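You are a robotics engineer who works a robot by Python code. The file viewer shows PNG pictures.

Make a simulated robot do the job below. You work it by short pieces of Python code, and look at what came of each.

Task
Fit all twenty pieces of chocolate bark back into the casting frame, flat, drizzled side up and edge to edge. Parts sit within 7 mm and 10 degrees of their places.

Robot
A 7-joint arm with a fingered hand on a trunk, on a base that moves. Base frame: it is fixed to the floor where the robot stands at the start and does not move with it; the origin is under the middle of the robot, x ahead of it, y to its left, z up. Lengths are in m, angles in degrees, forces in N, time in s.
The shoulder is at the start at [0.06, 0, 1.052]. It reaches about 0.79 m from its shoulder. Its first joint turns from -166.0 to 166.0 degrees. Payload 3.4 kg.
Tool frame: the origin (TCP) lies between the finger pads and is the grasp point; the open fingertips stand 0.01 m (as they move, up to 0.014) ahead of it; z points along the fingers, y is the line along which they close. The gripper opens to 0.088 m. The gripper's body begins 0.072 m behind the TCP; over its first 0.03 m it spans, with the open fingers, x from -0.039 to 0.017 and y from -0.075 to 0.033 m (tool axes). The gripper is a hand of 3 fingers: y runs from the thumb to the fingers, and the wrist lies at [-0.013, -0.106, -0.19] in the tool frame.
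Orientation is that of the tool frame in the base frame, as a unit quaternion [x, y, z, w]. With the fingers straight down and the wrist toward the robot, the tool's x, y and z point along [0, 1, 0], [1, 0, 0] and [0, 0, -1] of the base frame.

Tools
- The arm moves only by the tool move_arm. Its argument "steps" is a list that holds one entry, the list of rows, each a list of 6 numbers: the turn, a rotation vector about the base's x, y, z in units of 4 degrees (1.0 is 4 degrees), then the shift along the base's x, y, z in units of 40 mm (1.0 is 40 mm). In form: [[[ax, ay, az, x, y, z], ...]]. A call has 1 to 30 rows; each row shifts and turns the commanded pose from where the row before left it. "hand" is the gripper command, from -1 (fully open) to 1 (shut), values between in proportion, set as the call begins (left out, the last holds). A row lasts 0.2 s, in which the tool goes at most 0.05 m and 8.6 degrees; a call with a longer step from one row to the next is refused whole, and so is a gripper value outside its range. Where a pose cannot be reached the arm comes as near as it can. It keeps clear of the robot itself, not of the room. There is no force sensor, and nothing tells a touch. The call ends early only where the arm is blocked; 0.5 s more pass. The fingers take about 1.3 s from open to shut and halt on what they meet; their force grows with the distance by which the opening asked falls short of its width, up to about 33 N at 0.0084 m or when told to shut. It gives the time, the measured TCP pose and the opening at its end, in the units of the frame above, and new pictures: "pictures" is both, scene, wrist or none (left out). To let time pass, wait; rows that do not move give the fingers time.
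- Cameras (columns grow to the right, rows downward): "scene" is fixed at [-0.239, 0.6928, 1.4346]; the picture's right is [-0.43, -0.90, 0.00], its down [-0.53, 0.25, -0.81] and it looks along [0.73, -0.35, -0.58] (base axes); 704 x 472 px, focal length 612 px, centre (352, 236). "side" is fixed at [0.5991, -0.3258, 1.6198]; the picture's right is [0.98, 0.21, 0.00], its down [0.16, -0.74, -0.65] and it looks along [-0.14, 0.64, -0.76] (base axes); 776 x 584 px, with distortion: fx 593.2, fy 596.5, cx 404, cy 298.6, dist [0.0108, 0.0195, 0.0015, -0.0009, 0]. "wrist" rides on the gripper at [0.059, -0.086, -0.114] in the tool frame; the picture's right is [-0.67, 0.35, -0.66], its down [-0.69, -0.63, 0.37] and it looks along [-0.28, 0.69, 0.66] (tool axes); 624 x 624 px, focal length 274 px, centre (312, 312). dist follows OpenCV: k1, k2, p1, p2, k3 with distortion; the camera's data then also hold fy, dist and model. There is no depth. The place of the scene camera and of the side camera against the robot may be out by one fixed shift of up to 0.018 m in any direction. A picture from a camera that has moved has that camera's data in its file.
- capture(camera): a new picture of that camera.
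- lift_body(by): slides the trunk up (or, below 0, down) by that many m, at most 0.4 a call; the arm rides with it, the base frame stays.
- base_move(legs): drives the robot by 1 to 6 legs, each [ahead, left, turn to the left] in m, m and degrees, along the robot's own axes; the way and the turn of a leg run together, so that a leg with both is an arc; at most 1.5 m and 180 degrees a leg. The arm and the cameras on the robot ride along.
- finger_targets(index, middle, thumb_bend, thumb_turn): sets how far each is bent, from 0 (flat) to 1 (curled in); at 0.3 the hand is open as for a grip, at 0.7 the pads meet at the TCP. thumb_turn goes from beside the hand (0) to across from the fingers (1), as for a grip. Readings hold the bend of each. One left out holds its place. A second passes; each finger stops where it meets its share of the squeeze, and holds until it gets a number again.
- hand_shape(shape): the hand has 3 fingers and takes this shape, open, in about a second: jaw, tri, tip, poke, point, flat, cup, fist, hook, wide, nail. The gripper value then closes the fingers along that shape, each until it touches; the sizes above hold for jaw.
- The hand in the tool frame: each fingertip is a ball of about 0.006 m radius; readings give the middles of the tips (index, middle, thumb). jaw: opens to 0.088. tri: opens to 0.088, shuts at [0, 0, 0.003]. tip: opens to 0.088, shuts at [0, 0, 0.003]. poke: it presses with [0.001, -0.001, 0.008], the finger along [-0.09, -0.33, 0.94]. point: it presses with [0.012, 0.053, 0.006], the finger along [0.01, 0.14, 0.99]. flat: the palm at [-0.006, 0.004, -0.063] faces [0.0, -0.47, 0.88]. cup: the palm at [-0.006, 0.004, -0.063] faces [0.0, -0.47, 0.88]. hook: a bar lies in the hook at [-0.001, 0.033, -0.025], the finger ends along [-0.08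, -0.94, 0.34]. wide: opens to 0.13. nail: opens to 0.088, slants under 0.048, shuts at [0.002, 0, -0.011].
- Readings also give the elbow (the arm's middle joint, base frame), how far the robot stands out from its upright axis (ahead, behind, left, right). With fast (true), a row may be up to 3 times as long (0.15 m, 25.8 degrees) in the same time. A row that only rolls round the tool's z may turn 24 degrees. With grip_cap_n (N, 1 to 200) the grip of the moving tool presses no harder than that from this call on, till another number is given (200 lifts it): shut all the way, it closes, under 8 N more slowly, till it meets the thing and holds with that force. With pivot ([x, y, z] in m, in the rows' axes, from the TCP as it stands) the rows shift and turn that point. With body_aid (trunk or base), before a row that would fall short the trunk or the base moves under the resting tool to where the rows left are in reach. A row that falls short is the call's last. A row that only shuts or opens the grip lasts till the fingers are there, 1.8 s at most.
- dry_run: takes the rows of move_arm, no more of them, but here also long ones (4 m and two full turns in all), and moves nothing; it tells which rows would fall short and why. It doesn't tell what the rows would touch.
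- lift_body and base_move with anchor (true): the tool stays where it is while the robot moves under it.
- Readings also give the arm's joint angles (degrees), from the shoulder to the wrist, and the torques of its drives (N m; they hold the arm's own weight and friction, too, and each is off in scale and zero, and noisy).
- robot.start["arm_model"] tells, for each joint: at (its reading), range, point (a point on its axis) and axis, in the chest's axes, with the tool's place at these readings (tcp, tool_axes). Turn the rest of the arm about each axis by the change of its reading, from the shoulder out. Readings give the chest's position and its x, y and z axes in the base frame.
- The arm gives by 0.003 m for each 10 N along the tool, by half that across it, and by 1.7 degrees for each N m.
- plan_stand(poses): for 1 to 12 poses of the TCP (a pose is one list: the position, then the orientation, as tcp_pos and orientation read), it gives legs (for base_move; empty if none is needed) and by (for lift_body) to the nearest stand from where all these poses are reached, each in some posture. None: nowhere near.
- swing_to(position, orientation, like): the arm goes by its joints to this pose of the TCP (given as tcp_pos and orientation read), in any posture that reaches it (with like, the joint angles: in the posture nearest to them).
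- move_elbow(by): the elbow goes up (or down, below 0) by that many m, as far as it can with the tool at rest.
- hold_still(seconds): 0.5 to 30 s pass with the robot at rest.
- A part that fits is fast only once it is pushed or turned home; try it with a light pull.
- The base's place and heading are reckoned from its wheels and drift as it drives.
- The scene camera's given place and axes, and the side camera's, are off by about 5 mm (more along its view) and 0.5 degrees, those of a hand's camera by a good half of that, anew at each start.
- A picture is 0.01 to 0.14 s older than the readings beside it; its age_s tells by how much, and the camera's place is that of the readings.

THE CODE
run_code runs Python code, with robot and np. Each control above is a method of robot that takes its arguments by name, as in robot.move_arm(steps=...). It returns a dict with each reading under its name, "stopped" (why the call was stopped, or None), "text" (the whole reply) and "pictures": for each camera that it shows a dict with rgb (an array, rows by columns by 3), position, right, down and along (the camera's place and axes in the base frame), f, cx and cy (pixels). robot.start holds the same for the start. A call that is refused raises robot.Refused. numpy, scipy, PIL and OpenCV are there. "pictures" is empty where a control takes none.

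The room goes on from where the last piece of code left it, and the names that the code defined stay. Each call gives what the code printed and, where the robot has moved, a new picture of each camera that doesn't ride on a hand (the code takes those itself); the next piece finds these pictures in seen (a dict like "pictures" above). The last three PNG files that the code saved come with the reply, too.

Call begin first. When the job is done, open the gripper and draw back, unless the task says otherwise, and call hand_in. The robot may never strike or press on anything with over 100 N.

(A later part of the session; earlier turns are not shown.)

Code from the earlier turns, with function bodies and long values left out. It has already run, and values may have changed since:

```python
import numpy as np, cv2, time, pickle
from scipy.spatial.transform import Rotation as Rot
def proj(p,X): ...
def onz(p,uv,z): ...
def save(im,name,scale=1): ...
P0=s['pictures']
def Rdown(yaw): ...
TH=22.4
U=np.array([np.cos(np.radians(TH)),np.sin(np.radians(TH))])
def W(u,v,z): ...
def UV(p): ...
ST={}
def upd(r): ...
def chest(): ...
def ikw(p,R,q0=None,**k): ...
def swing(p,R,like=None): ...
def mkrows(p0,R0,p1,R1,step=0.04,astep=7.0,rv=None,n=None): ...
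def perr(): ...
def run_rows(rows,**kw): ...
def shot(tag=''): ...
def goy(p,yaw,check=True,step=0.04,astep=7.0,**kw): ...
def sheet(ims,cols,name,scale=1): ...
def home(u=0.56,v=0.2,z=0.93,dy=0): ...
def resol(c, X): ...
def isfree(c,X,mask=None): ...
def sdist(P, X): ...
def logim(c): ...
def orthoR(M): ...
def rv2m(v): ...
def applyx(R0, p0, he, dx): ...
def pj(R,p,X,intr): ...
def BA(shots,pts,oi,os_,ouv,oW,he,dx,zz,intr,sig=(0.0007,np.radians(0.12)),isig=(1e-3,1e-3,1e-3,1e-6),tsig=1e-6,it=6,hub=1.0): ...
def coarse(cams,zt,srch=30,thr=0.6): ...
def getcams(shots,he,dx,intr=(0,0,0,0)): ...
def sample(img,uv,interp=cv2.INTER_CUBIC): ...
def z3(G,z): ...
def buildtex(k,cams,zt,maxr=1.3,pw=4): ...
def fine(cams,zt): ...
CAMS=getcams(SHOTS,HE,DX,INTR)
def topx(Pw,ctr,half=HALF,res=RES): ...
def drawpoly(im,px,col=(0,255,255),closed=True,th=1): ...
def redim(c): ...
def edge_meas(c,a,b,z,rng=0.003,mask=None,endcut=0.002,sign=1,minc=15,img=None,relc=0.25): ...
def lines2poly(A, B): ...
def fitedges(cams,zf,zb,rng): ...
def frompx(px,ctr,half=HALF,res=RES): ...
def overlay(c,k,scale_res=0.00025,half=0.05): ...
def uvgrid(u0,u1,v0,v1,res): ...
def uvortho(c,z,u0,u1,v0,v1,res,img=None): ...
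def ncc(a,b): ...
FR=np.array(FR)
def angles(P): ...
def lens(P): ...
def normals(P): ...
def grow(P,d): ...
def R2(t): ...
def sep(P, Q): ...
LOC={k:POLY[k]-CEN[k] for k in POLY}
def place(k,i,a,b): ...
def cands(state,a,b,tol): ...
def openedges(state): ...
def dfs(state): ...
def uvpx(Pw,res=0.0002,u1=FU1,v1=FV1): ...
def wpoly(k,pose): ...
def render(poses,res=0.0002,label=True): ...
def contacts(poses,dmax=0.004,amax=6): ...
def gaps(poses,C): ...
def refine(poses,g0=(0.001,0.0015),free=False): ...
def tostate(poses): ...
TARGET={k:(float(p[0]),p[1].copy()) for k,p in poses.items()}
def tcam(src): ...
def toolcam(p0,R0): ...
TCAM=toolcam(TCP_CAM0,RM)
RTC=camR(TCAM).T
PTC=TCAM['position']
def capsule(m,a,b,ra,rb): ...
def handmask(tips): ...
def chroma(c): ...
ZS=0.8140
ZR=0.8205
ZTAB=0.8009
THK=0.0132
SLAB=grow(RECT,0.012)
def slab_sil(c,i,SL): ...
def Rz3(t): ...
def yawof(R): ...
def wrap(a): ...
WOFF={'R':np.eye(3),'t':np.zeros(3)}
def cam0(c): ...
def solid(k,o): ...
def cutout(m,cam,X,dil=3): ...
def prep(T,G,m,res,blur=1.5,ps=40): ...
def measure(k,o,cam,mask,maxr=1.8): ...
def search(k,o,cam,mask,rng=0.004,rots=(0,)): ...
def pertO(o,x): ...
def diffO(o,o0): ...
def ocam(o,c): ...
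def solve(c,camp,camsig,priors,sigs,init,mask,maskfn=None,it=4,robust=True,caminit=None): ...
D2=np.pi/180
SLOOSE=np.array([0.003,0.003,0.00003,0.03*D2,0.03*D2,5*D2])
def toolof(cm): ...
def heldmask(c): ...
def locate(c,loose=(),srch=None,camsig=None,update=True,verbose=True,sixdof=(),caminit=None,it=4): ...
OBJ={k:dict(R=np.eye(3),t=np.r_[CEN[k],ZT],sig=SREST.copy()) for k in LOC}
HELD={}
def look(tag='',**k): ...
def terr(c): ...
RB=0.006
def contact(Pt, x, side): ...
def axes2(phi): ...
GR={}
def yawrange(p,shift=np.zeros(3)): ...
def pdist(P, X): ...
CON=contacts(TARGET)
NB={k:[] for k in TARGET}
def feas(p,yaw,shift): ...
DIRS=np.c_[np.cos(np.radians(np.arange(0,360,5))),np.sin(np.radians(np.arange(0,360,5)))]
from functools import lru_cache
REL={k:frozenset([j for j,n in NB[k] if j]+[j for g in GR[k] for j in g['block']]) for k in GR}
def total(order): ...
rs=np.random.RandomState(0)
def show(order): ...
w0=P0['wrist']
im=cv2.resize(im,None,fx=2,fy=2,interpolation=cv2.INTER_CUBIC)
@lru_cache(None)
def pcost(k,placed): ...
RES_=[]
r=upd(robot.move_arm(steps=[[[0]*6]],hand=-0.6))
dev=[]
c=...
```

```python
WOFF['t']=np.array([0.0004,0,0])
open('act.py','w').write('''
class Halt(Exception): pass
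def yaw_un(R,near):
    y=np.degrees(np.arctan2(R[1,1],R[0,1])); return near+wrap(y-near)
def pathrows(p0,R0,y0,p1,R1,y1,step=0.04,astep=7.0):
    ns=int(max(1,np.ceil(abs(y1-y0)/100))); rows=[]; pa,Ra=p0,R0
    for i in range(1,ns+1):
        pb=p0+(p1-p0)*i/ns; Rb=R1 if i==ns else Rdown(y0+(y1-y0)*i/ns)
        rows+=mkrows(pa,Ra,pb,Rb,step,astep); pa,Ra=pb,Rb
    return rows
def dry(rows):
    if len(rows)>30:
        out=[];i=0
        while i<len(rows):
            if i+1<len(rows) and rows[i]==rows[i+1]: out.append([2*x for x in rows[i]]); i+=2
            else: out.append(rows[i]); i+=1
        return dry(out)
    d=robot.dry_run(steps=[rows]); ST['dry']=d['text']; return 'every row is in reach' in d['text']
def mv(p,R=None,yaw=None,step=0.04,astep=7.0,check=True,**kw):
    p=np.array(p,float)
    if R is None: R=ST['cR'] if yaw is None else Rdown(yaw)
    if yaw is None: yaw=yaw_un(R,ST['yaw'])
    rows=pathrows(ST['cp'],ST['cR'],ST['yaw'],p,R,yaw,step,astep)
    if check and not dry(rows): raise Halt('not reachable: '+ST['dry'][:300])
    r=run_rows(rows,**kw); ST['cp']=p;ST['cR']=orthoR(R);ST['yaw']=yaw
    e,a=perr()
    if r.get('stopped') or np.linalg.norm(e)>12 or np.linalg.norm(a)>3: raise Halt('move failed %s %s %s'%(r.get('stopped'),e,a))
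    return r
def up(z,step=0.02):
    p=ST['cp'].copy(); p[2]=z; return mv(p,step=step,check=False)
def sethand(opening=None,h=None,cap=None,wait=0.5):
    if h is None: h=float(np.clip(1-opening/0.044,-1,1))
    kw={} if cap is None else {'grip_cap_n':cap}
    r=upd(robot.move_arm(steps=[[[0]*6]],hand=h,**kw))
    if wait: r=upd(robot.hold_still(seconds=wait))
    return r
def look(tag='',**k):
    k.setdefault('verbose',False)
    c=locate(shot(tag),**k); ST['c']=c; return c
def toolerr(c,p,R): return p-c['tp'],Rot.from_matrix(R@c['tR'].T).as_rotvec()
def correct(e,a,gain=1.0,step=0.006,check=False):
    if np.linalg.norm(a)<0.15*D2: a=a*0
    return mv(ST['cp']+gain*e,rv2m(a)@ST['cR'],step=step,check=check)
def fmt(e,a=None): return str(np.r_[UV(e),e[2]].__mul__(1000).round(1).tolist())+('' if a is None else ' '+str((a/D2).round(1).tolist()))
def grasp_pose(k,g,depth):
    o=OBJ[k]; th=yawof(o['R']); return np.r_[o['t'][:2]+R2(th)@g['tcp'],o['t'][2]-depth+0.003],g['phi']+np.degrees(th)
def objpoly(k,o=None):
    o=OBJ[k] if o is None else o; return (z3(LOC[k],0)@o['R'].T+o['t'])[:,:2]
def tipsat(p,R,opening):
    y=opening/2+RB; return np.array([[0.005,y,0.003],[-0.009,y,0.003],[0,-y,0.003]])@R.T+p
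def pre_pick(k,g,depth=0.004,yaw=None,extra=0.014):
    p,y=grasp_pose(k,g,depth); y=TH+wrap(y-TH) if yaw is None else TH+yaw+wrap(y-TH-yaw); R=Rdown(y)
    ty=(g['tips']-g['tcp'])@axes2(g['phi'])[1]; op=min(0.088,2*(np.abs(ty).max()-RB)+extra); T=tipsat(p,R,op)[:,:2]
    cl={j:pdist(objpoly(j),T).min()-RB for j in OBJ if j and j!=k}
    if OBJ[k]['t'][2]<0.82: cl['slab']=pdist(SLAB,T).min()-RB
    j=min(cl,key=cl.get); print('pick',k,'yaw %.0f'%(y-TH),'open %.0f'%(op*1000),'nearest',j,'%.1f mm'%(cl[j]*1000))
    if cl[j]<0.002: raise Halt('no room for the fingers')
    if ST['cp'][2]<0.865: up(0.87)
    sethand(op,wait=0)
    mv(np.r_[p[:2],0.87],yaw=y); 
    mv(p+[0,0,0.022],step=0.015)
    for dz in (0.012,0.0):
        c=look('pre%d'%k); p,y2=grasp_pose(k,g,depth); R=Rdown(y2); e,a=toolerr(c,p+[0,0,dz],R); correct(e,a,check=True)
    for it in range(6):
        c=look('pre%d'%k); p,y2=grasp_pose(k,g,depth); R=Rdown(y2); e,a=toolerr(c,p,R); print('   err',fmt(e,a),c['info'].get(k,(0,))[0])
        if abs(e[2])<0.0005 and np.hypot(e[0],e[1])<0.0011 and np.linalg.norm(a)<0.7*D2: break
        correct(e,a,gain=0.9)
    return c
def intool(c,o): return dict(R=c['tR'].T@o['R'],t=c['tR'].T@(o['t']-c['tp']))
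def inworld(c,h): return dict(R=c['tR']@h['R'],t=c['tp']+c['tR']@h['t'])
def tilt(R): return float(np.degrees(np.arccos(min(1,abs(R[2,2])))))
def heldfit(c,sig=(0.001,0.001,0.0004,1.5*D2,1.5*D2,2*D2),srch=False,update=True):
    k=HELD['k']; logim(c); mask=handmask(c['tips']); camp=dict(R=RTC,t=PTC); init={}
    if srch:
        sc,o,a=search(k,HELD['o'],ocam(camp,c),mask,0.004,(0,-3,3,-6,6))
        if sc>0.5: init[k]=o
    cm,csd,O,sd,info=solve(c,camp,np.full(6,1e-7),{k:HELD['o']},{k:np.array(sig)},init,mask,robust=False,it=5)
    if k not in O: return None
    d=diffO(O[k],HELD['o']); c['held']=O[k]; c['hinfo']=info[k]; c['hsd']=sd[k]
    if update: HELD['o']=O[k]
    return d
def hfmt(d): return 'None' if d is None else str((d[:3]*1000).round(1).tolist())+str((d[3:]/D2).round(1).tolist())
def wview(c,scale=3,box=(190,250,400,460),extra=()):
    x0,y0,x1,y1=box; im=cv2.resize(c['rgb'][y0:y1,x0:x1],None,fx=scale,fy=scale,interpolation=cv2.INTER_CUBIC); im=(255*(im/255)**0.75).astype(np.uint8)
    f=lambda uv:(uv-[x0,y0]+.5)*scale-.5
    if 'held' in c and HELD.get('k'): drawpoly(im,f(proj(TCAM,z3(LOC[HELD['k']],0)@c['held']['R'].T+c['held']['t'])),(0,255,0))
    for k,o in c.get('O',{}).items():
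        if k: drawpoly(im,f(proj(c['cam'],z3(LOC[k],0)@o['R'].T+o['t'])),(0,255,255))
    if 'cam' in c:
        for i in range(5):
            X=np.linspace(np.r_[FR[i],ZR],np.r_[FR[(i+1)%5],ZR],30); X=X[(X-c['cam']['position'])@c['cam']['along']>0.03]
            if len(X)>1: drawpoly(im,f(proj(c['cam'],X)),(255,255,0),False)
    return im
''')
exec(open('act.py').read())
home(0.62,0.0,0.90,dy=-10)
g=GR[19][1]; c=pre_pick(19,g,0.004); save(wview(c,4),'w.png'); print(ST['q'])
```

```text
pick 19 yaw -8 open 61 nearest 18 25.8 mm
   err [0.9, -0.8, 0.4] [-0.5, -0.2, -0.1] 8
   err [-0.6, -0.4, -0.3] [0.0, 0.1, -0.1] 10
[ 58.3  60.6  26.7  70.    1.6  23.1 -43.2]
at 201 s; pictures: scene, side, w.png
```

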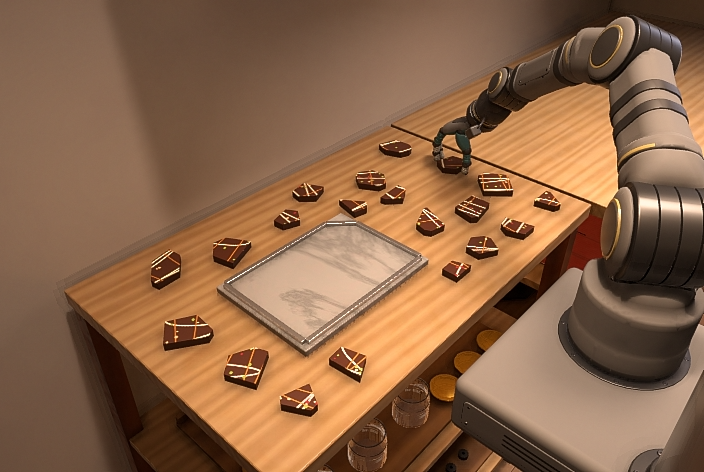

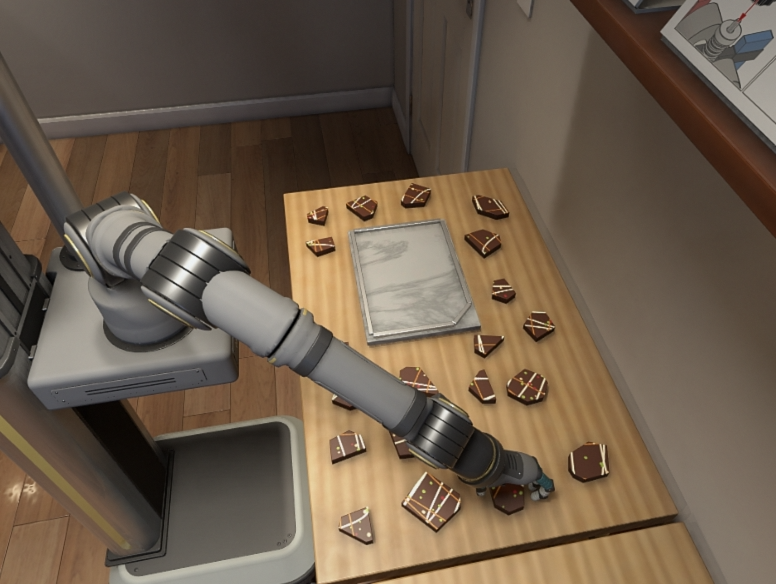

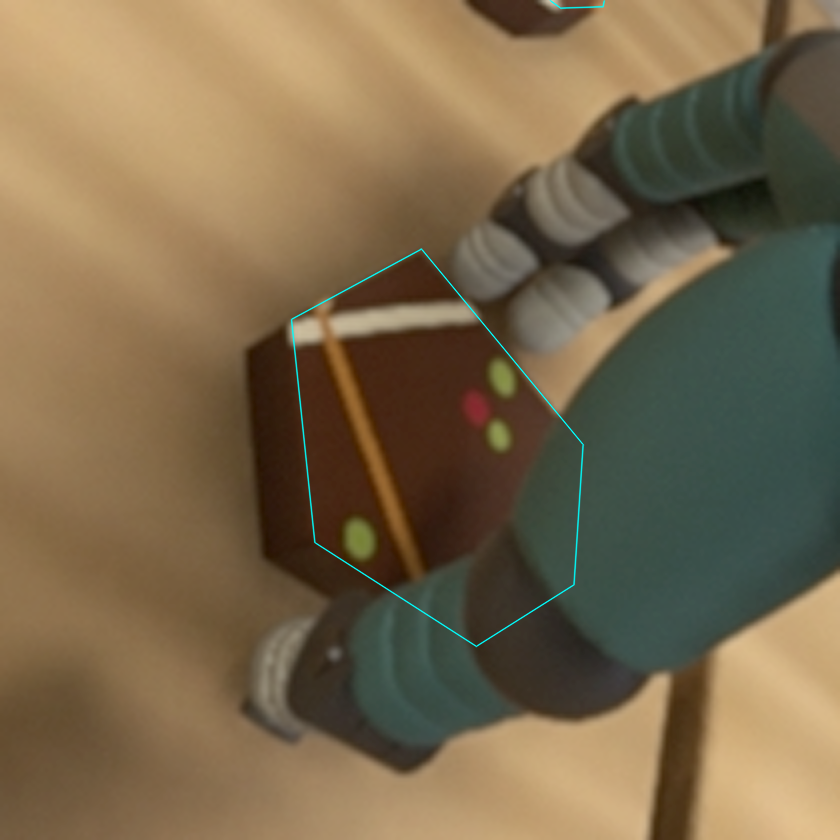

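```python
def grip(k,cap=8):
    c0=ST['c']; h0=intool(c0,OBJ[k])
    r=sethand(h=1.0,cap=cap,wait=0.6); print('  opening %.1f'%(r['opening']*1000),(np.array(r['fingertips'])*1000).round(1).tolist())
    HELD.update(k=k,o=h0)
    c=look('grip%d'%k); d=heldfit(c,sig=(0.003,0.003,0.0004,1.5*D2,1.5*D2,5*D2),srch=True); print('  on closing',hfmt(d),c.get('hinfo'),'tool moved',fmt(c['tp']-c0['tp']))
    return c
def lift(z=0.87):
    mv(ST['cp']+[0,0,0.008],step=0.004,check=False); up(z,step=0.012)
    c=shot('lift'); d=heldfit(c); h=HELD['o']; print('  on lifting',hfmt(d),c.get('hinfo'),'top z in tool %.1f tilt %.1f'%(h['t'][2]*1000,tilt(h['R'])),'opening %.1f'%(ST['r']['opening']*1000), None if d is None else np.r_[c['hsd'][:3]*1000,c['hsd'][3:]/D2].round(2))
    if d is None or np.linalg.norm(d[:3])>0.003: raise Halt('lost or slipped')
    return c
c1=grip(19); c2=lift(0.85)
sheet([wview(c1,4),wview(c2,4)],2,'w.png')
```

```text
opening 40.2 [[4.3, 26.4, 3.7], [-9.3, 25.1, 3.9], [0.7, -27.8, 2.7]]
  on closing [0.4, 0.5, -0.2][0.1, 1.0, 0.2] (7, 0.44323994615601536, 0.09807001418544672) tool moved [0.1, 0.0, -0.2]
  on lifting [0.1, -0.1, -0.1][0.1, 0.0, 0.0] (7, 0.28845513074171314, 0.10035696167193861) top z in tool -1.0 tilt 1.0 opening 40.2 [0.12 0.25 0.3  0.29 0.3  0.2 ]
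at 205 s; pictures: scene, side, w.png
```

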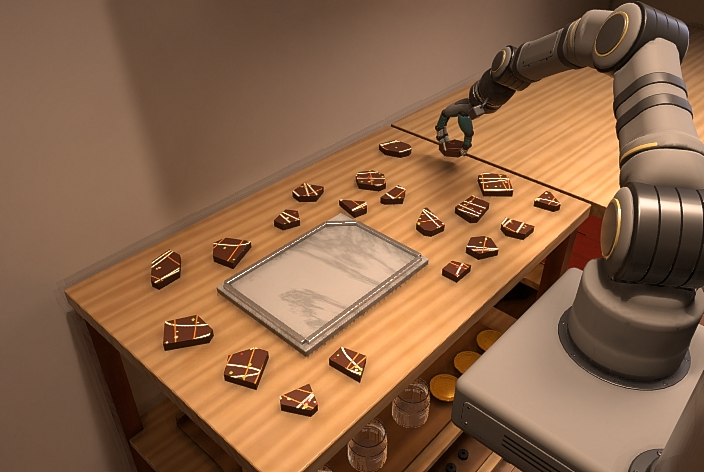

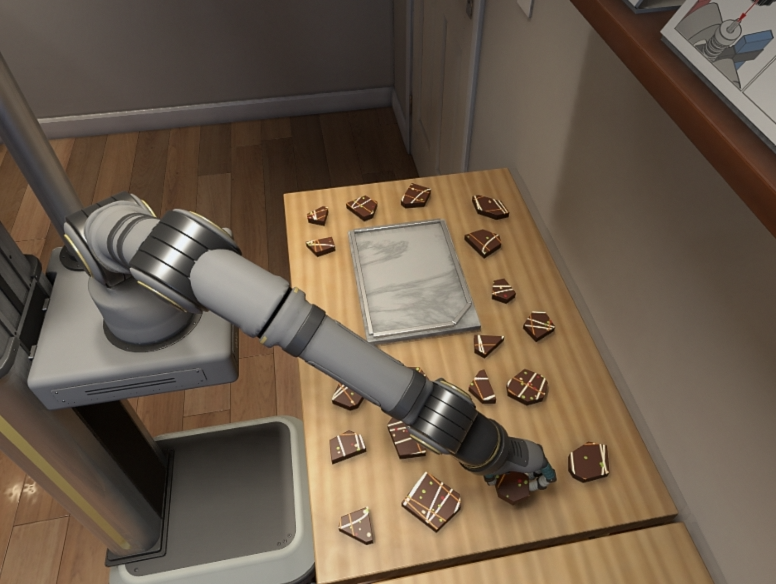

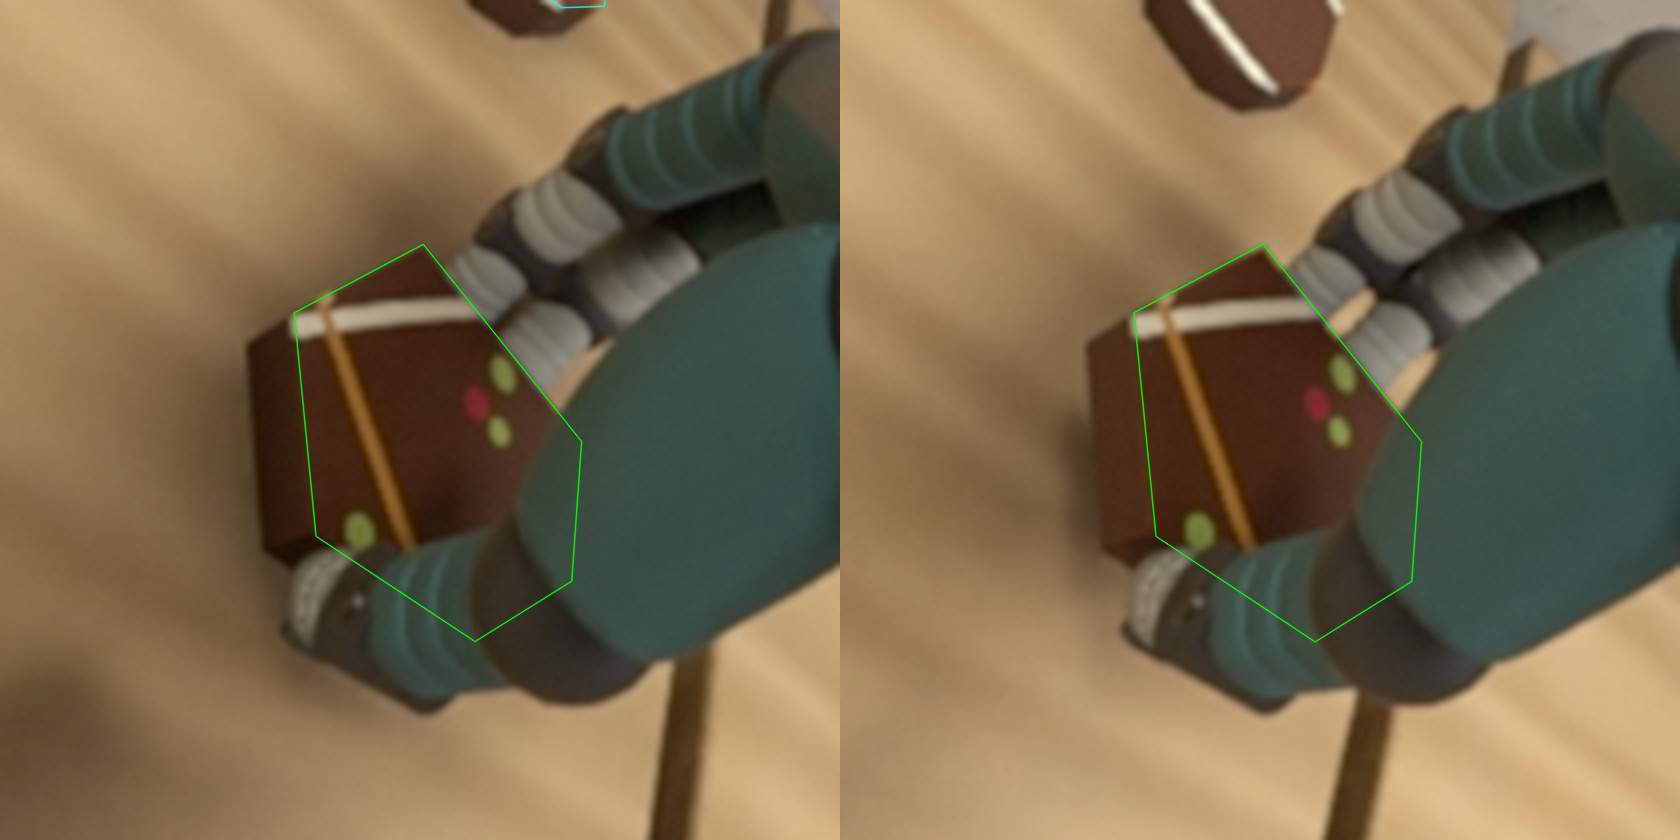

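```python
open('act2.py','w').write('''
def planar(o): return (yawof(o['R']),o['t'][:2].copy())
def layout(gpp=0.0009,grim=0.0022,free=()):
    ks=[k for k in TARGET if k not in PLACED or k in free]; base={k:(planar(OBJ[k]) if k not in ks else TARGET[k]) for k in TARGET}
    C=[c for c in CON if c[0] in ks or c[2] in ks]; des=np.array([grim if c[2]==0 else gpp for c in C])[:,None]
    x0=np.concatenate([np.r_[base[k][0],base[k][1]] for k in ks])
    def un(x):
        d=dict(base); d.update({k:(x[3*i],x[3*i+1:3*i+3].copy()) for i,k in enumerate(ks)}); return d
    def f(x):
        g=gaps(un(x),C); return np.r_[(g-des).ravel(),3*np.minimum(g-0.0005,0).ravel(),(x-x0)*np.tile([0.003,0.1,0.1],len(ks))]*1000
    x=x0.copy()
    for it in range(4):
        r=f(x); J=np.stack([(f(x+1e-7*e)-r)/1e-7 for e in np.eye(len(x))],1); x=x-np.linalg.lstsq(J,r,rcond=None)[0]
    return un(x),gaps(un(x),C).min()
def toolfor(th,xy,ztop):
    h=HELD['o']; R=Rz3(th)@h['R'].T; return np.r_[xy,ztop]-R@h['t'],R
def hlook(tag=''):
    c=look(tag); keep=HELD['o']; HELD['o']=HELD['o0']; d=heldfit(c,sig=(0.001,0.001,0.0003,1.0*D2,1.0*D2,2*D2))
    if d is None: HELD['o']=keep; raise Halt('held piece not seen')
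    c['slip']=d; c['pw']=inworld(c,HELD['o']); return c
def release_dz(k,th,xy,zfloor,margin=0.0008):
    p,R=toolfor(th,xy,zfloor+THK); tp=np.array(ST['r']['fingertips']); tp[:,0]=[0.005,-0.009,0]; tp[:,2]=[0.0037,0.0037,0.0033]
    T=np.vstack([tp+np.array([[0,1,0],[0,1,0],[0,-1,0]])*d for d in (0,0.0025,0.005)])@R.T+p; need=0.0003; why='free'
    def over(e,ztop): 
        e=np.maximum(e-0.001,0); return np.where(e<RB,ztop+np.sqrt(np.maximum(RB*RB-e*e,0))+margin-T[:,2],-1).max()
    for j,o in OBJ.items():
        if j and j!=k:
            n=over(pdist(objpoly(j),T[:,:2]),o['t'][2])
            if n>need: need,why=n,'piece %d'%j
    if zfloor>0.81:
        n=over(np.maximum(sdist(FR,T),0),ZR)
        if n>need: need,why=n,'rim'
    return need,why
def gapsto(k,o):
    P=objpoly(k,o); g={j:round(float(sep(P,objpoly(j)))*1000,1) for j in PLACED if j!=k and sep(P,objpoly(j))<0.008}
    s_=sdist(FR,P).min()
    if s_<0.008: g['rim']=round(float(s_)*1000,1)
    return g
def bestoff(k,th,xy,userim,mx=0.003,want=0.003):
    P=wpoly(k,(th,xy)); Qs=[objpoly(j) for j in PLACED if j!=k and sep(P,objpoly(j))<0.01]; best=None
    for r_ in np.arange(0,mx+1e-9,0.0005):
        for d in DIRS[::3]:
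            Pd=P+d*r_; g=min([want]+[sep(Pd,Q) for Q in Qs]+([sdist(FR,Pd).min()] if userim else [])); sc=g-0.1*r_
            if best is None or sc>best[0]+1e-9: best=(sc,d*r_,g)
    return best[1],best[2]
def pservo(th,xy,ztop,tol,ztol,atol=0.6,n=8,slipmax=0.0012,okf=None,tag='pl'):
    k=HELD['k']
    for it in range(n+1):
        c=hlook(tag); o=c['pw']; e=np.r_[xy,ztop]-o['t']; a=Rot.from_matrix(Rz3(th)@o['R'].T).as_rotvec(); sl=c['slip']
        print('   z%+.1f err'%((o['t'][2]-THK-ZS)*1000),fmt(e,a),'slip',hfmt(sl),gapsto(k,o),'n',c['hinfo'][0],'csd %.2f'%(c['csd'][:3].max()*1000))
        if np.linalg.norm(sl[:3])>slipmax or np.linalg.norm(sl[3:])>3*D2: raise Halt('piece moved in the hand')
        if np.hypot(e[0],e[1])<tol and abs(e[2])<ztol and np.linalg.norm(a)<atol*D2 and (okf is None or okf(o)): return c,True
        if it==n: break
        p,R=toolfor(th,xy,ztop); e2,a2=toolerr(c,p,R); correct(e2,a2,gain=0.85 if np.linalg.norm(e2)<0.003 else 1.0)
    return c,False
def stepto(th,xy,ztop):
    p,R=toolfor(th,xy,ztop); e,a=toolerr(ST['c'],p,R); correct(e,a,step=0.004,check=True)
def carry(th,xy,yaw=None,z=0.875):
    HELD.setdefault('o0',HELD['o'])
    p,R=toolfor(th,xy,ZS+THK); y=yaw_un(R,TH if yaw is None else TH+yaw)
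    if ST['cp'][2]<z-0.004: up(z)
    mv(np.r_[p[:2],z],R,y,step=0.03,astep=6); print('  carried; yaw %.0f'%(y-TH),ST['q'])
def lower(k,tgt=None,yaw=None,tol=0.0005):
    if tgt is None:
        L,mg=layout(); tgt=L[k]; print('  layout min gap %.1f'%(mg*1000),'shift',(UV(tgt[1]-TARGET[k][1])*1000).round(1),round(np.degrees(tgt[0]-TARGET[k][0]),1))
    th,xy=tgt; HELD['tgt']=tgt; carry(th,xy,yaw)
    dz,why=release_dz(k,th,xy,ZS); low=dz<ZR-ZS+0.001
    off,g1=bestoff(k,th,xy,False); off2,g2=bestoff(k,th,xy,True)
    if g2>0.0019 : off,g1=off2,g2
    print('  release at %.1f mm (%s); entry offset'%(dz*1000,why),(UV(off)*1000).round(1),'clear %.1f / %.1f'%(g1*1000,g2*1000))
    z0=ZS+THK; p,R=toolfor(th,xy+off,z0+THK+0.009); mv(p,R,step=0.012)
    hlook('pl'); stepto(th,xy+off,z0+THK+0.0025)
    c,ok=pservo(th,xy+off,z0+THK+0.0025,max(0.0005,min(0.001,g1*0.35)),0.0012,0.8)
    if low:
        stepto(th,xy+off,z0+0.009)
        c,ok=pservo(th,xy+off2,z0+0.009,max(0.0005,min(0.001,g2*0.35)),0.0012,0.8)
        if dz<0.002:
            stepto(th,xy+off2,z0+0.003); c=hlook('pl')
        stepto(th,xy+off2*0.5,z0+dz+0.0003)
    else:
        stepto(th,xy+off,z0+dz+0.0005)
    HELD['dz']=dz
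    c,ok=pservo(th,xy,z0+dz+0.0002,tol,0.0006,0.7,n=10)
    return c,ok
def letgo(zfloor=None,spread=0.0045):
    k=HELD['k']; c=ST['c']; o=c['pw']; tp=np.array(ST['r']['fingertips']); op=2*(np.abs(tp[:,1]).max()-RB+spread)
    zfloor=ZS if zfloor is None else zfloor
    sethand(op,wait=0.5); HELD.clear()
    OBJ[k]=dict(R=Rz3(yawof(o['R'])),t=np.r_[o['t'][:2],zfloor+THK],sig=SLOOSE.copy())
    if zfloor>0.81: PLACED.add(k)
    else: PLACED.discard(k)
    c1=look('rel',loose=(k,),srch={k:(0.004,(0,-4,4))}); d1=diffO(OBJ[k],o)
    mv(ST['cp']+[0,0,0.012],step=0.004,check=False); mv(ST['cp']+[0,0,0.018],step=0.012,check=False)
    c2=look('after',loose=(k,),verbose=True); d=diffO(OBJ[k],o)
    print('  released',k,'shift',fmt(d1[:3]),round(d1[5]/D2,1),'after lift',fmt(d[:3]),round(d[5]/D2,1),gapsto(k,OBJ[k]),c2['info'].get(k))
    return c1,c2
''')
exec(open('act2.py').read())
PLACED=set()
c,ok=lower(19); print(ok); save(wview(c,4),'w.png')
```

```text
layout min gap 0.6 shift [-0.1  0. ] -0.0
  carried; yaw 40 [ 45.7  32.6  51.  117.5   2.6  11.9 -48.6]
  release at 0.3 mm (free); entry offset [0. 0.] clear 3.0 / 3.0
   z+14.2 err [0.1, 0.1, 1.5] [0.7, 1.2, 1.1] slip [0.2, 0.2, 0.0][0.3, -1.8, 1.2] {} n 7 csd 0.09
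   z+14.8 err [-0.5, -0.9, 0.9] [0.2, -0.4, -0.2] slip [0.3, 0.2, 0.0][0.5, -1.6, 1.2] {} n 7 csd 0.09
   z+15.6 err [-0.2, 0.2, 0.1] [-0.1, -0.7, -0.7] slip [0.2, 0.1, 0.0][0.4, -1.3, 0.6] {} n 7 csd 0.09
   z+15.8 err [0.2, 0.5, -0.1] [-0.2, 0.3, -0.2] slip [0.2, 0.1, 0.0][0.4, -1.3, 0.6] {} n 7 csd 0.09
   z+9.1 err [-0.2, -0.1, -0.1] [-0.2, -0.1, 0.2] slip [0.2, 0.1, 0.0][0.4, -1.3, 0.5] {} n 7 csd 0.08
   z+1.0 err [0.7, 1.0, -0.5] [0.2, -0.3, 0.3] slip [0.3, 0.1, 0.0][0.4, -1.3, 0.6] {} n 7 csd 0.08
   z+0.9 err [0.3, 0.5, -0.4] [0.0, -0.3, -0.0] slip [0.2, 0.2, 0.0][0.6, -1.3, 0.6] {} n 7 csd 0.08
   z+0.6 err [-0.1, -0.2, -0.1] [0.1, -0.2, -0.5] slip [-0.0, 0.4, -0.0][1.1, -0.9, 0.3] {} n 7 csd 0.08
True
at 217 s; pictures: scene, side, w.png
```

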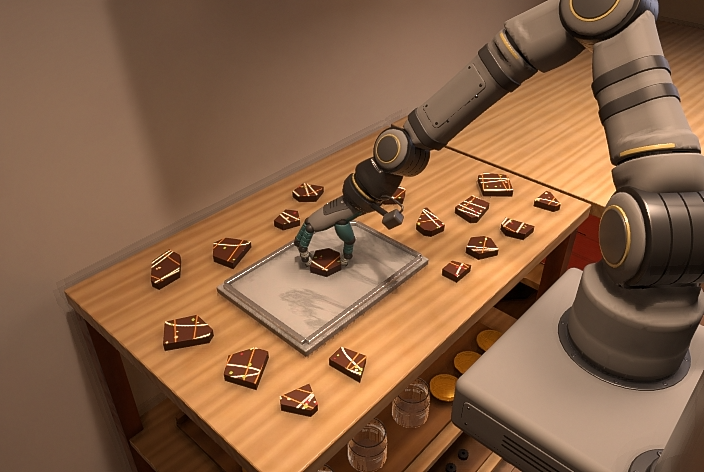

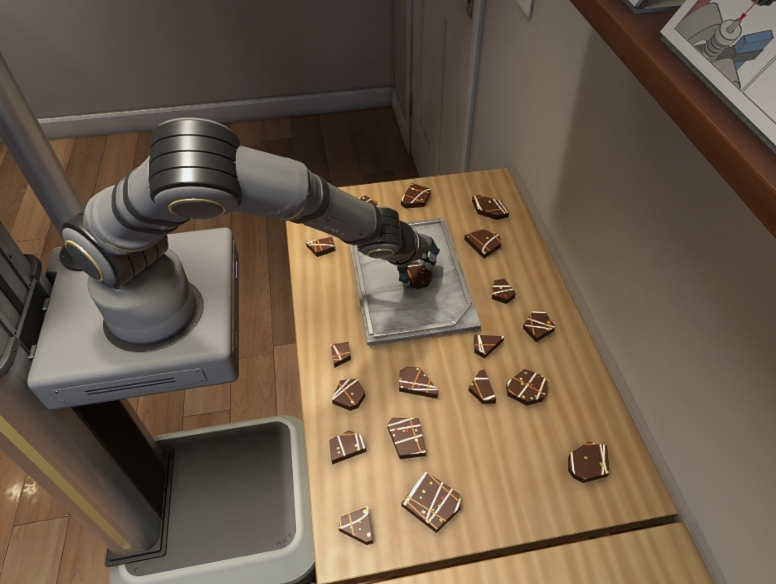

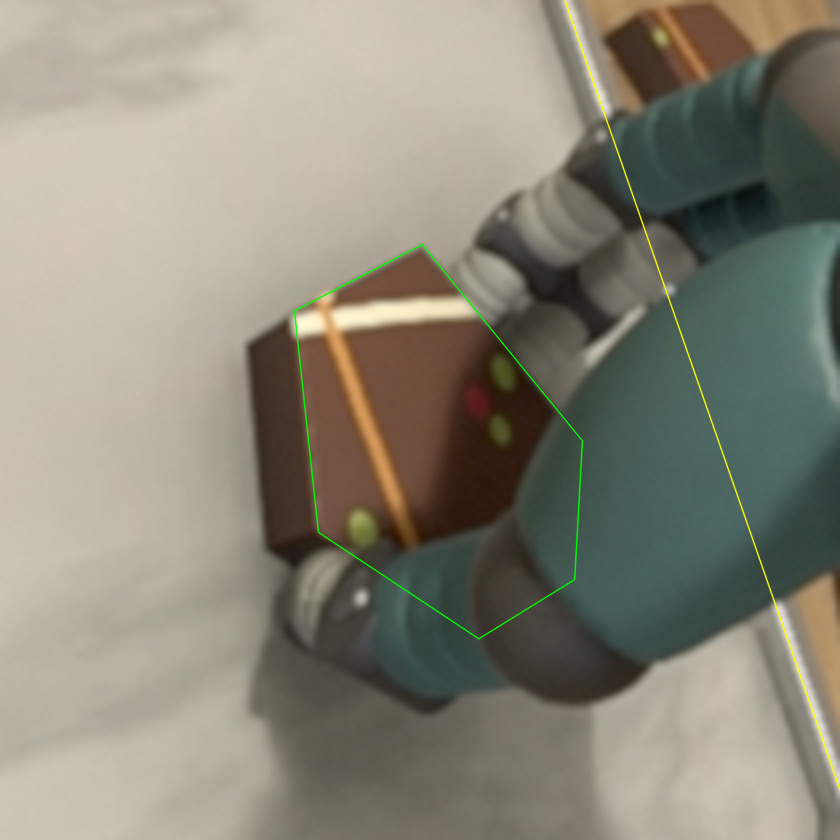

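```python
c1,c2=letgo(); print(fmt(np.r_[OBJ[19]['t'][:2]-TARGET[19][1],0]),wrap(np.degrees(yawof(OBJ[19]['R'])-TARGET[19][0])))
sheet([wview(c1,4),wview(c2,4)],2,'w.png')
```

```text
cam dev [0.8 1.2 0.8] sd [0.09 0.1  0.08] objs {2: 14, 3: 1, 7: 1, 9: 6, 19: 10, 0: 37} moved {19: ([-0.1, -0.0, 0.0], 10)}
  released 19 shift [0.6, 0.2, -0.6] 0.3 after lift [0.5, 0.2, -0.6] 0.3 {} (10, 0.5413248846123557, 0.11253610661637574)
[0.5, 0.4, 0.0] 0.7375915172559928
at 221 s; pictures: scene, side, w.png
```

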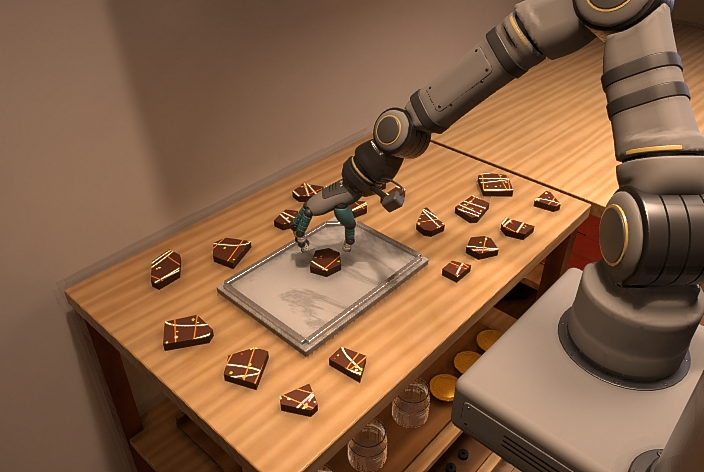

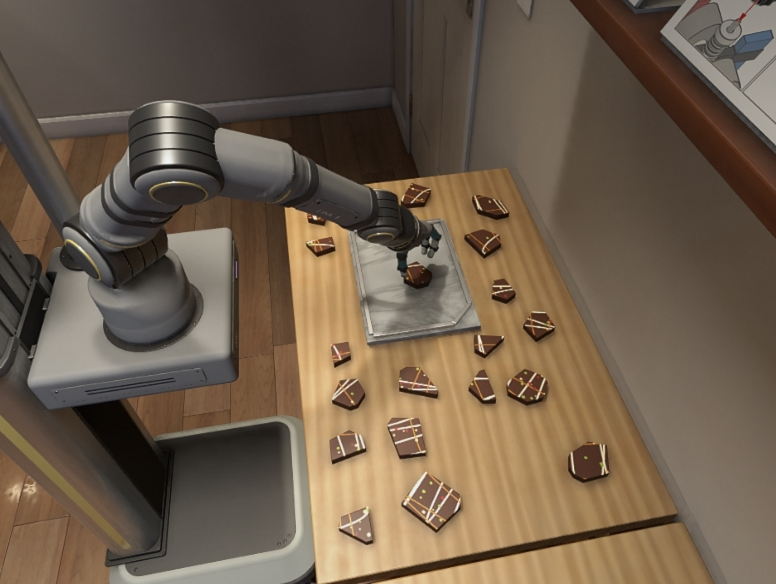

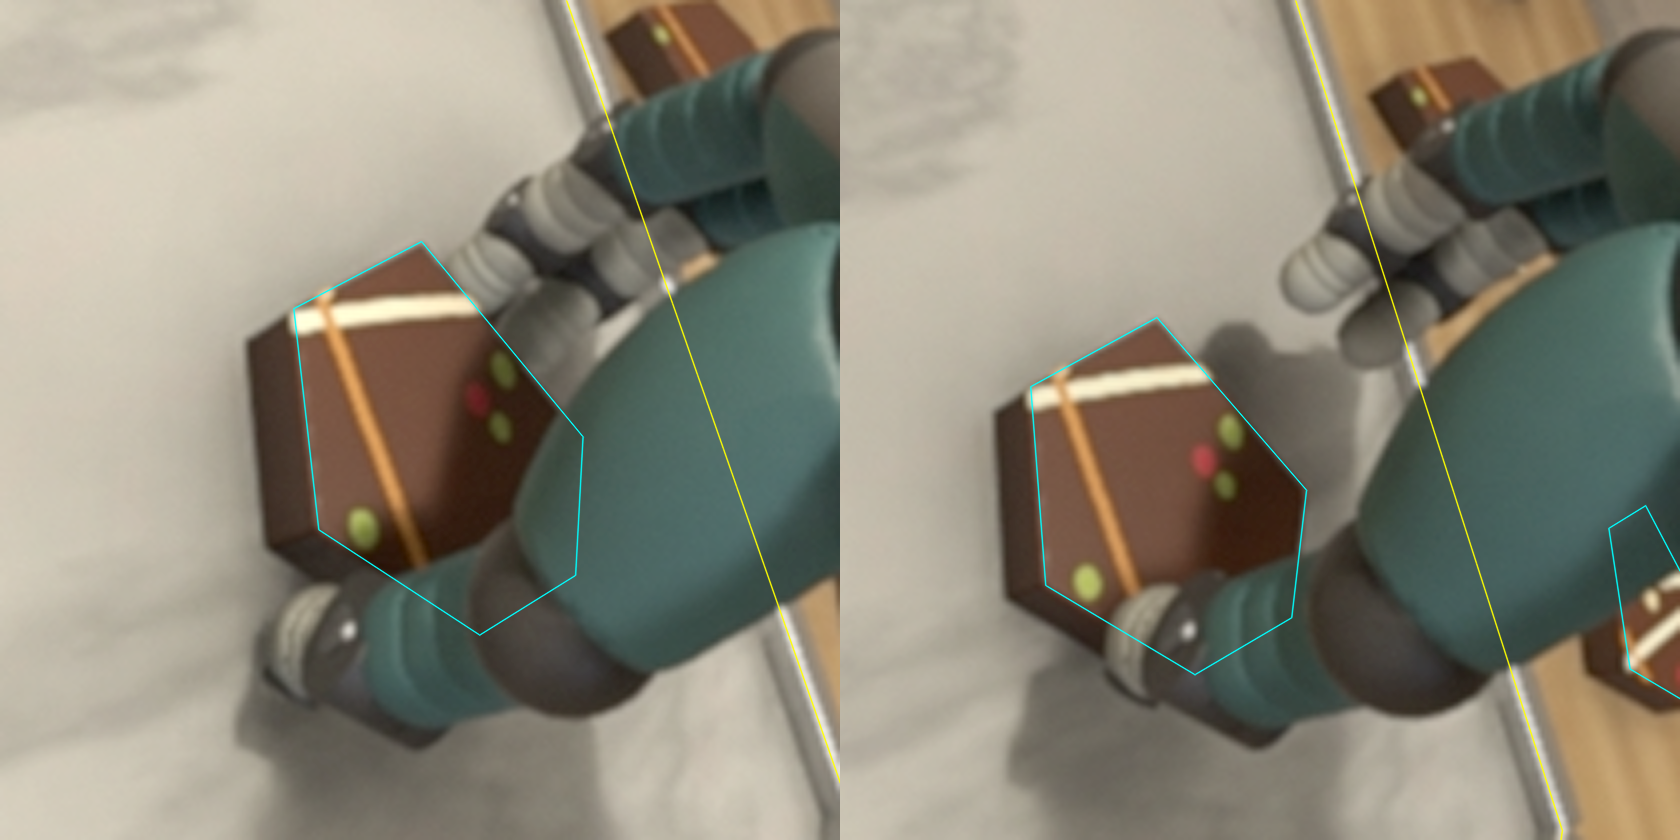

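```python
open('act3.py','w').write('''
def seedq(p,yaw):
    c,A=chest(); rad=np.degrees(np.arctan2(*(p[:2]-c[:2]-0.06*U)[::-1])); rel=yaw-rad; sg=np.sign(rel); best=None
    seeds=[np.array([TH-rad+sg*a,b,sg*e,110,-sg*20,20,-sg*20.]) for a,b,e in ((0,30,0),(30,45,40),(45,65,65))]
    for q in seeds:
        for y in np.linspace(sg*min(abs(rel),50),rel,1+int(abs(rel)//40)): q,o=ikw(p,Rdown(rad+y),q,it=150,margin=5)
        if o:
            sc=abs(q[4])/60+max(0,q[3]-130)/10+max(0,q[1]-70)/30+max(0,abs(q[5])-90)/15+max(0,abs(q[6])-140)/20+abs(q[2])/200
            if best is None or sc<best[0]: best=(sc,q)
    return None if best is None else best[1]
def reset(p,yaw,z=0.93):
    if ST['cp'][2]<0.91: up(0.92,step=0.03)
    uv=UV(p); p=W(min(uv[0],0.66),uv[1],z); q=seedq(p,yaw)
    if q is None: raise Halt('no posture')
    swing(p,Rdown(yaw),q); ST['yaw']=yaw
def carry_ok(k,g,tgt,ypl,zfloor=None):
    th,xy=tgt; pp=np.r_[xy+R2(th)@g['tcp'],(ZS if zfloor is None else zfloor)+THK]; y=TH+ypl; y=y+wrap(g['phi']+np.degrees(th)-y); R=Rdown(y)
    p0=ST['cp']; a=np.r_[p0[:2],0.875]; b=np.r_[pp[:2],0.875]
    rows=mkrows(p0,ST['cR'],a,ST['cR'],n=2)+pathrows(a,ST['cR'],ST['yaw'],b,R,y,0.03,6)+mkrows(b,R,pp,R,n=2)
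    return dry(rows)
def hlook(tag=''):
    c=look(tag); keep=HELD['o']; HELD['o']=HELD['o0']; d=heldfit(c,sig=(0.001,0.001,0.0003,0.5*D2,0.5*D2,2*D2))
    if d is None: HELD['o']=keep; raise Halt('held piece not seen')
    c['slip']=d; c['pw']=inworld(c,HELD['o']); return c
def grip(k,cap=8):
    c0=ST['c']; h0=intool(c0,OBJ[k])
    r=sethand(h=1.0,cap=cap,wait=0.6); print('  opening %.1f'%(r['opening']*1000),(np.array(r['fingertips'])*1000).round(1).tolist())
    HELD.update(k=k,o=h0)
    c=look('grip%d'%k); d=heldfit(c,sig=(0.003,0.003,0.0003,0.5*D2,0.5*D2,5*D2),srch=True); print('  on closing',hfmt(d),c.get('hinfo'),'tool moved',fmt(c['tp']-c0['tp']))
    if d is None: raise Halt('piece not seen after closing')
    return c
def lift(z=0.875):
    mv(ST['cp']+[0,0,0.008],step=0.004,check=False); mv(ST['cp']+[0,0,0.008],step=0.008,check=False)
    c=shot('lift'); d=heldfit(c,sig=(0.001,0.001,0.0003,0.7*D2,0.7*D2,2*D2)); h=HELD['o']; print('  on lifting',hfmt(d),c.get('hinfo'),'top z in tool %.1f tilt %.1f'%(h['t'][2]*1000,tilt(h['R'])),'opening %.1f'%(ST['r']['opening']*1000))
    if d is None or np.linalg.norm(d[:3])>0.002: raise Halt('lost or slipped')
    HELD['o0']=HELD['o']; up(z,step=0.015)
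    return c
def take(k,gi,ypick,ypl,depth=0.004,tgt=None,zfloor=None,doreset=True,extra=0.014):
    g=GR[k][gi] if isinstance(gi,int) else gi; p,y=grasp_pose(k,g,depth); y=TH+ypick+wrap(y-TH-ypick)
    if doreset: reset(p,y)
    pre_pick(k,g,depth,ypick,extra)
    if not carry_ok(k,g,TARGET[k] if tgt is None else tgt,ypl,zfloor): raise Halt('carry: '+ST['dry'][:400])
    c1=grip(k); c2=lift(); return c1
RELS=[]
def finish(k):
    c=ST['c']; o=c['pw']; R=c['tR']; dz=HELD['dz']; c1,c2=letgo(); d=diffO(OBJ[k],o); RELS.append((k,dz,(R.T@np.r_[d[:2],0])[:2],d[5]))
    print('  shift in tool',(RELS[-1][2]*1000).round(1),'| off its place',fmt(np.r_[OBJ[k]['t'][:2]-TARGET[k][1],0]),round(wrap(np.degrees(yawof(OBJ[k]['R'])-TARGET[k][0])),1))
    pickle.dump(dict(OBJ=OBJ,PLACED=PLACED),open('state.pkl','wb')); return c1,c2
def do(k,gi,ypick,ypl,depth=0.004,**kw):
    cg=take(k,gi,ypick,ypl,depth,**kw); v0=wview(cg,3)
    c,ok=lower(k,yaw=ypl); v1=wview(c,3); sheet([v0,v1],2,'w%d.png'%k)
    if not ok: raise Halt('not settled')
    c1,c2=finish(k); sheet([v0,v1,wview(c2,3)],3,'w%d.png'%k)
''')
exec(open('act3.py').read())
do(8,2,-54,-36)
```

```text
pick 8 yaw -54 open 59 nearest 7 30.8 mm
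   err [-0.5, 0.6, -1.8] [-0.0, -0.1, -0.1] 11
   err [0.2, 0.7, -0.7] [-0.1, -0.1, -0.0] 12
   err [0.2, 0.5, -0.0] [0.0, -0.1, -0.1] 11
  opening 38.2 [[5.3, 24.6, 3.3], [-9.2, 24.5, 3.0], [0.3, -26.5, 3.2]]
  on closing [0.0, -0.7, -0.1][-0.2, 0.0, -0.3] (7, 0.568784731748298, 0.1327871360824734) tool moved [0.4, 0.7, 0.6]
  on lifting [0.0, -0.2, -0.0][-0.3, -0.3, -0.3] (7, 1.0028194661111294, 0.1274650382068772) top z in tool -1.1 tilt 0.6 opening 38.2
  layout min gap 0.4 shift [0.1 0.4] 0.2
  carried; yaw -37 [-53.2  31.2 -47.4 116.9 -17.7  17.5  68.2]
  release at 0.3 mm (free); entry offset [-0.3 -2. ] clear 3.0 / 3.0
   z+16.7 err [-0.5, -0.6, -1.0] [-0.1, 0.1, -0.3] slip [0.1, 0.1, 0.1][0.3, 0.2, -0.3] {19: 2.1} n 7 csd 0.12
   z+8.6 err [1.5, 0.0, 0.4] [-0.1, 0.1, 0.3] slip [0.1, 0.1, 0.1][0.3, 0.2, -0.3] {19: 2.6} n 7 csd 0.11
   z+9.7 err [0.2, -0.2, -0.7] [0.3, 0.0, 0.3] slip [0.1, 0.0, 0.1][0.3, 0.2, -0.2] {19: 2.6} n 7 csd 0.11
   z+1.1 err [-1.0, 1.1, -0.6] [-0.5, -0.4, -0.2] slip [0.1, 0.1, 0.2][0.5, 0.5, -0.3] {19: 2.0} n 7 csd 0.11
   z+0.9 err [0.4, -0.0, -0.4] [-0.1, -0.2, 0.4] slip [0.1, 0.3, 0.3][0.7, 0.7, -0.1] {19: 0.7} n 7 csd 0.11
  cam dev [-0.3 -0.2 -0.3] sd [0.13 0.08 0.1 ] objs {6: 11, 7: 9, 8: 13, 10: 1, 11: 10, 12: 4, 19: 12, 0: 22} moved {8: ([-0.0, 0.1, 0.1], 13)}
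  released 8 shift [0.2, -0.7, -0.9] -0.0 after lift [0.2, -0.6, -0.9] 0.1 {19: 1.3} (13, 1.1696036963532843, 0.1297466797983594)
  shift in tool [-0.3  0.5] | off its place [-0.1, -0.1, 0.0] -0.1
at 248 s; pictures: scene, side, w8.png
```

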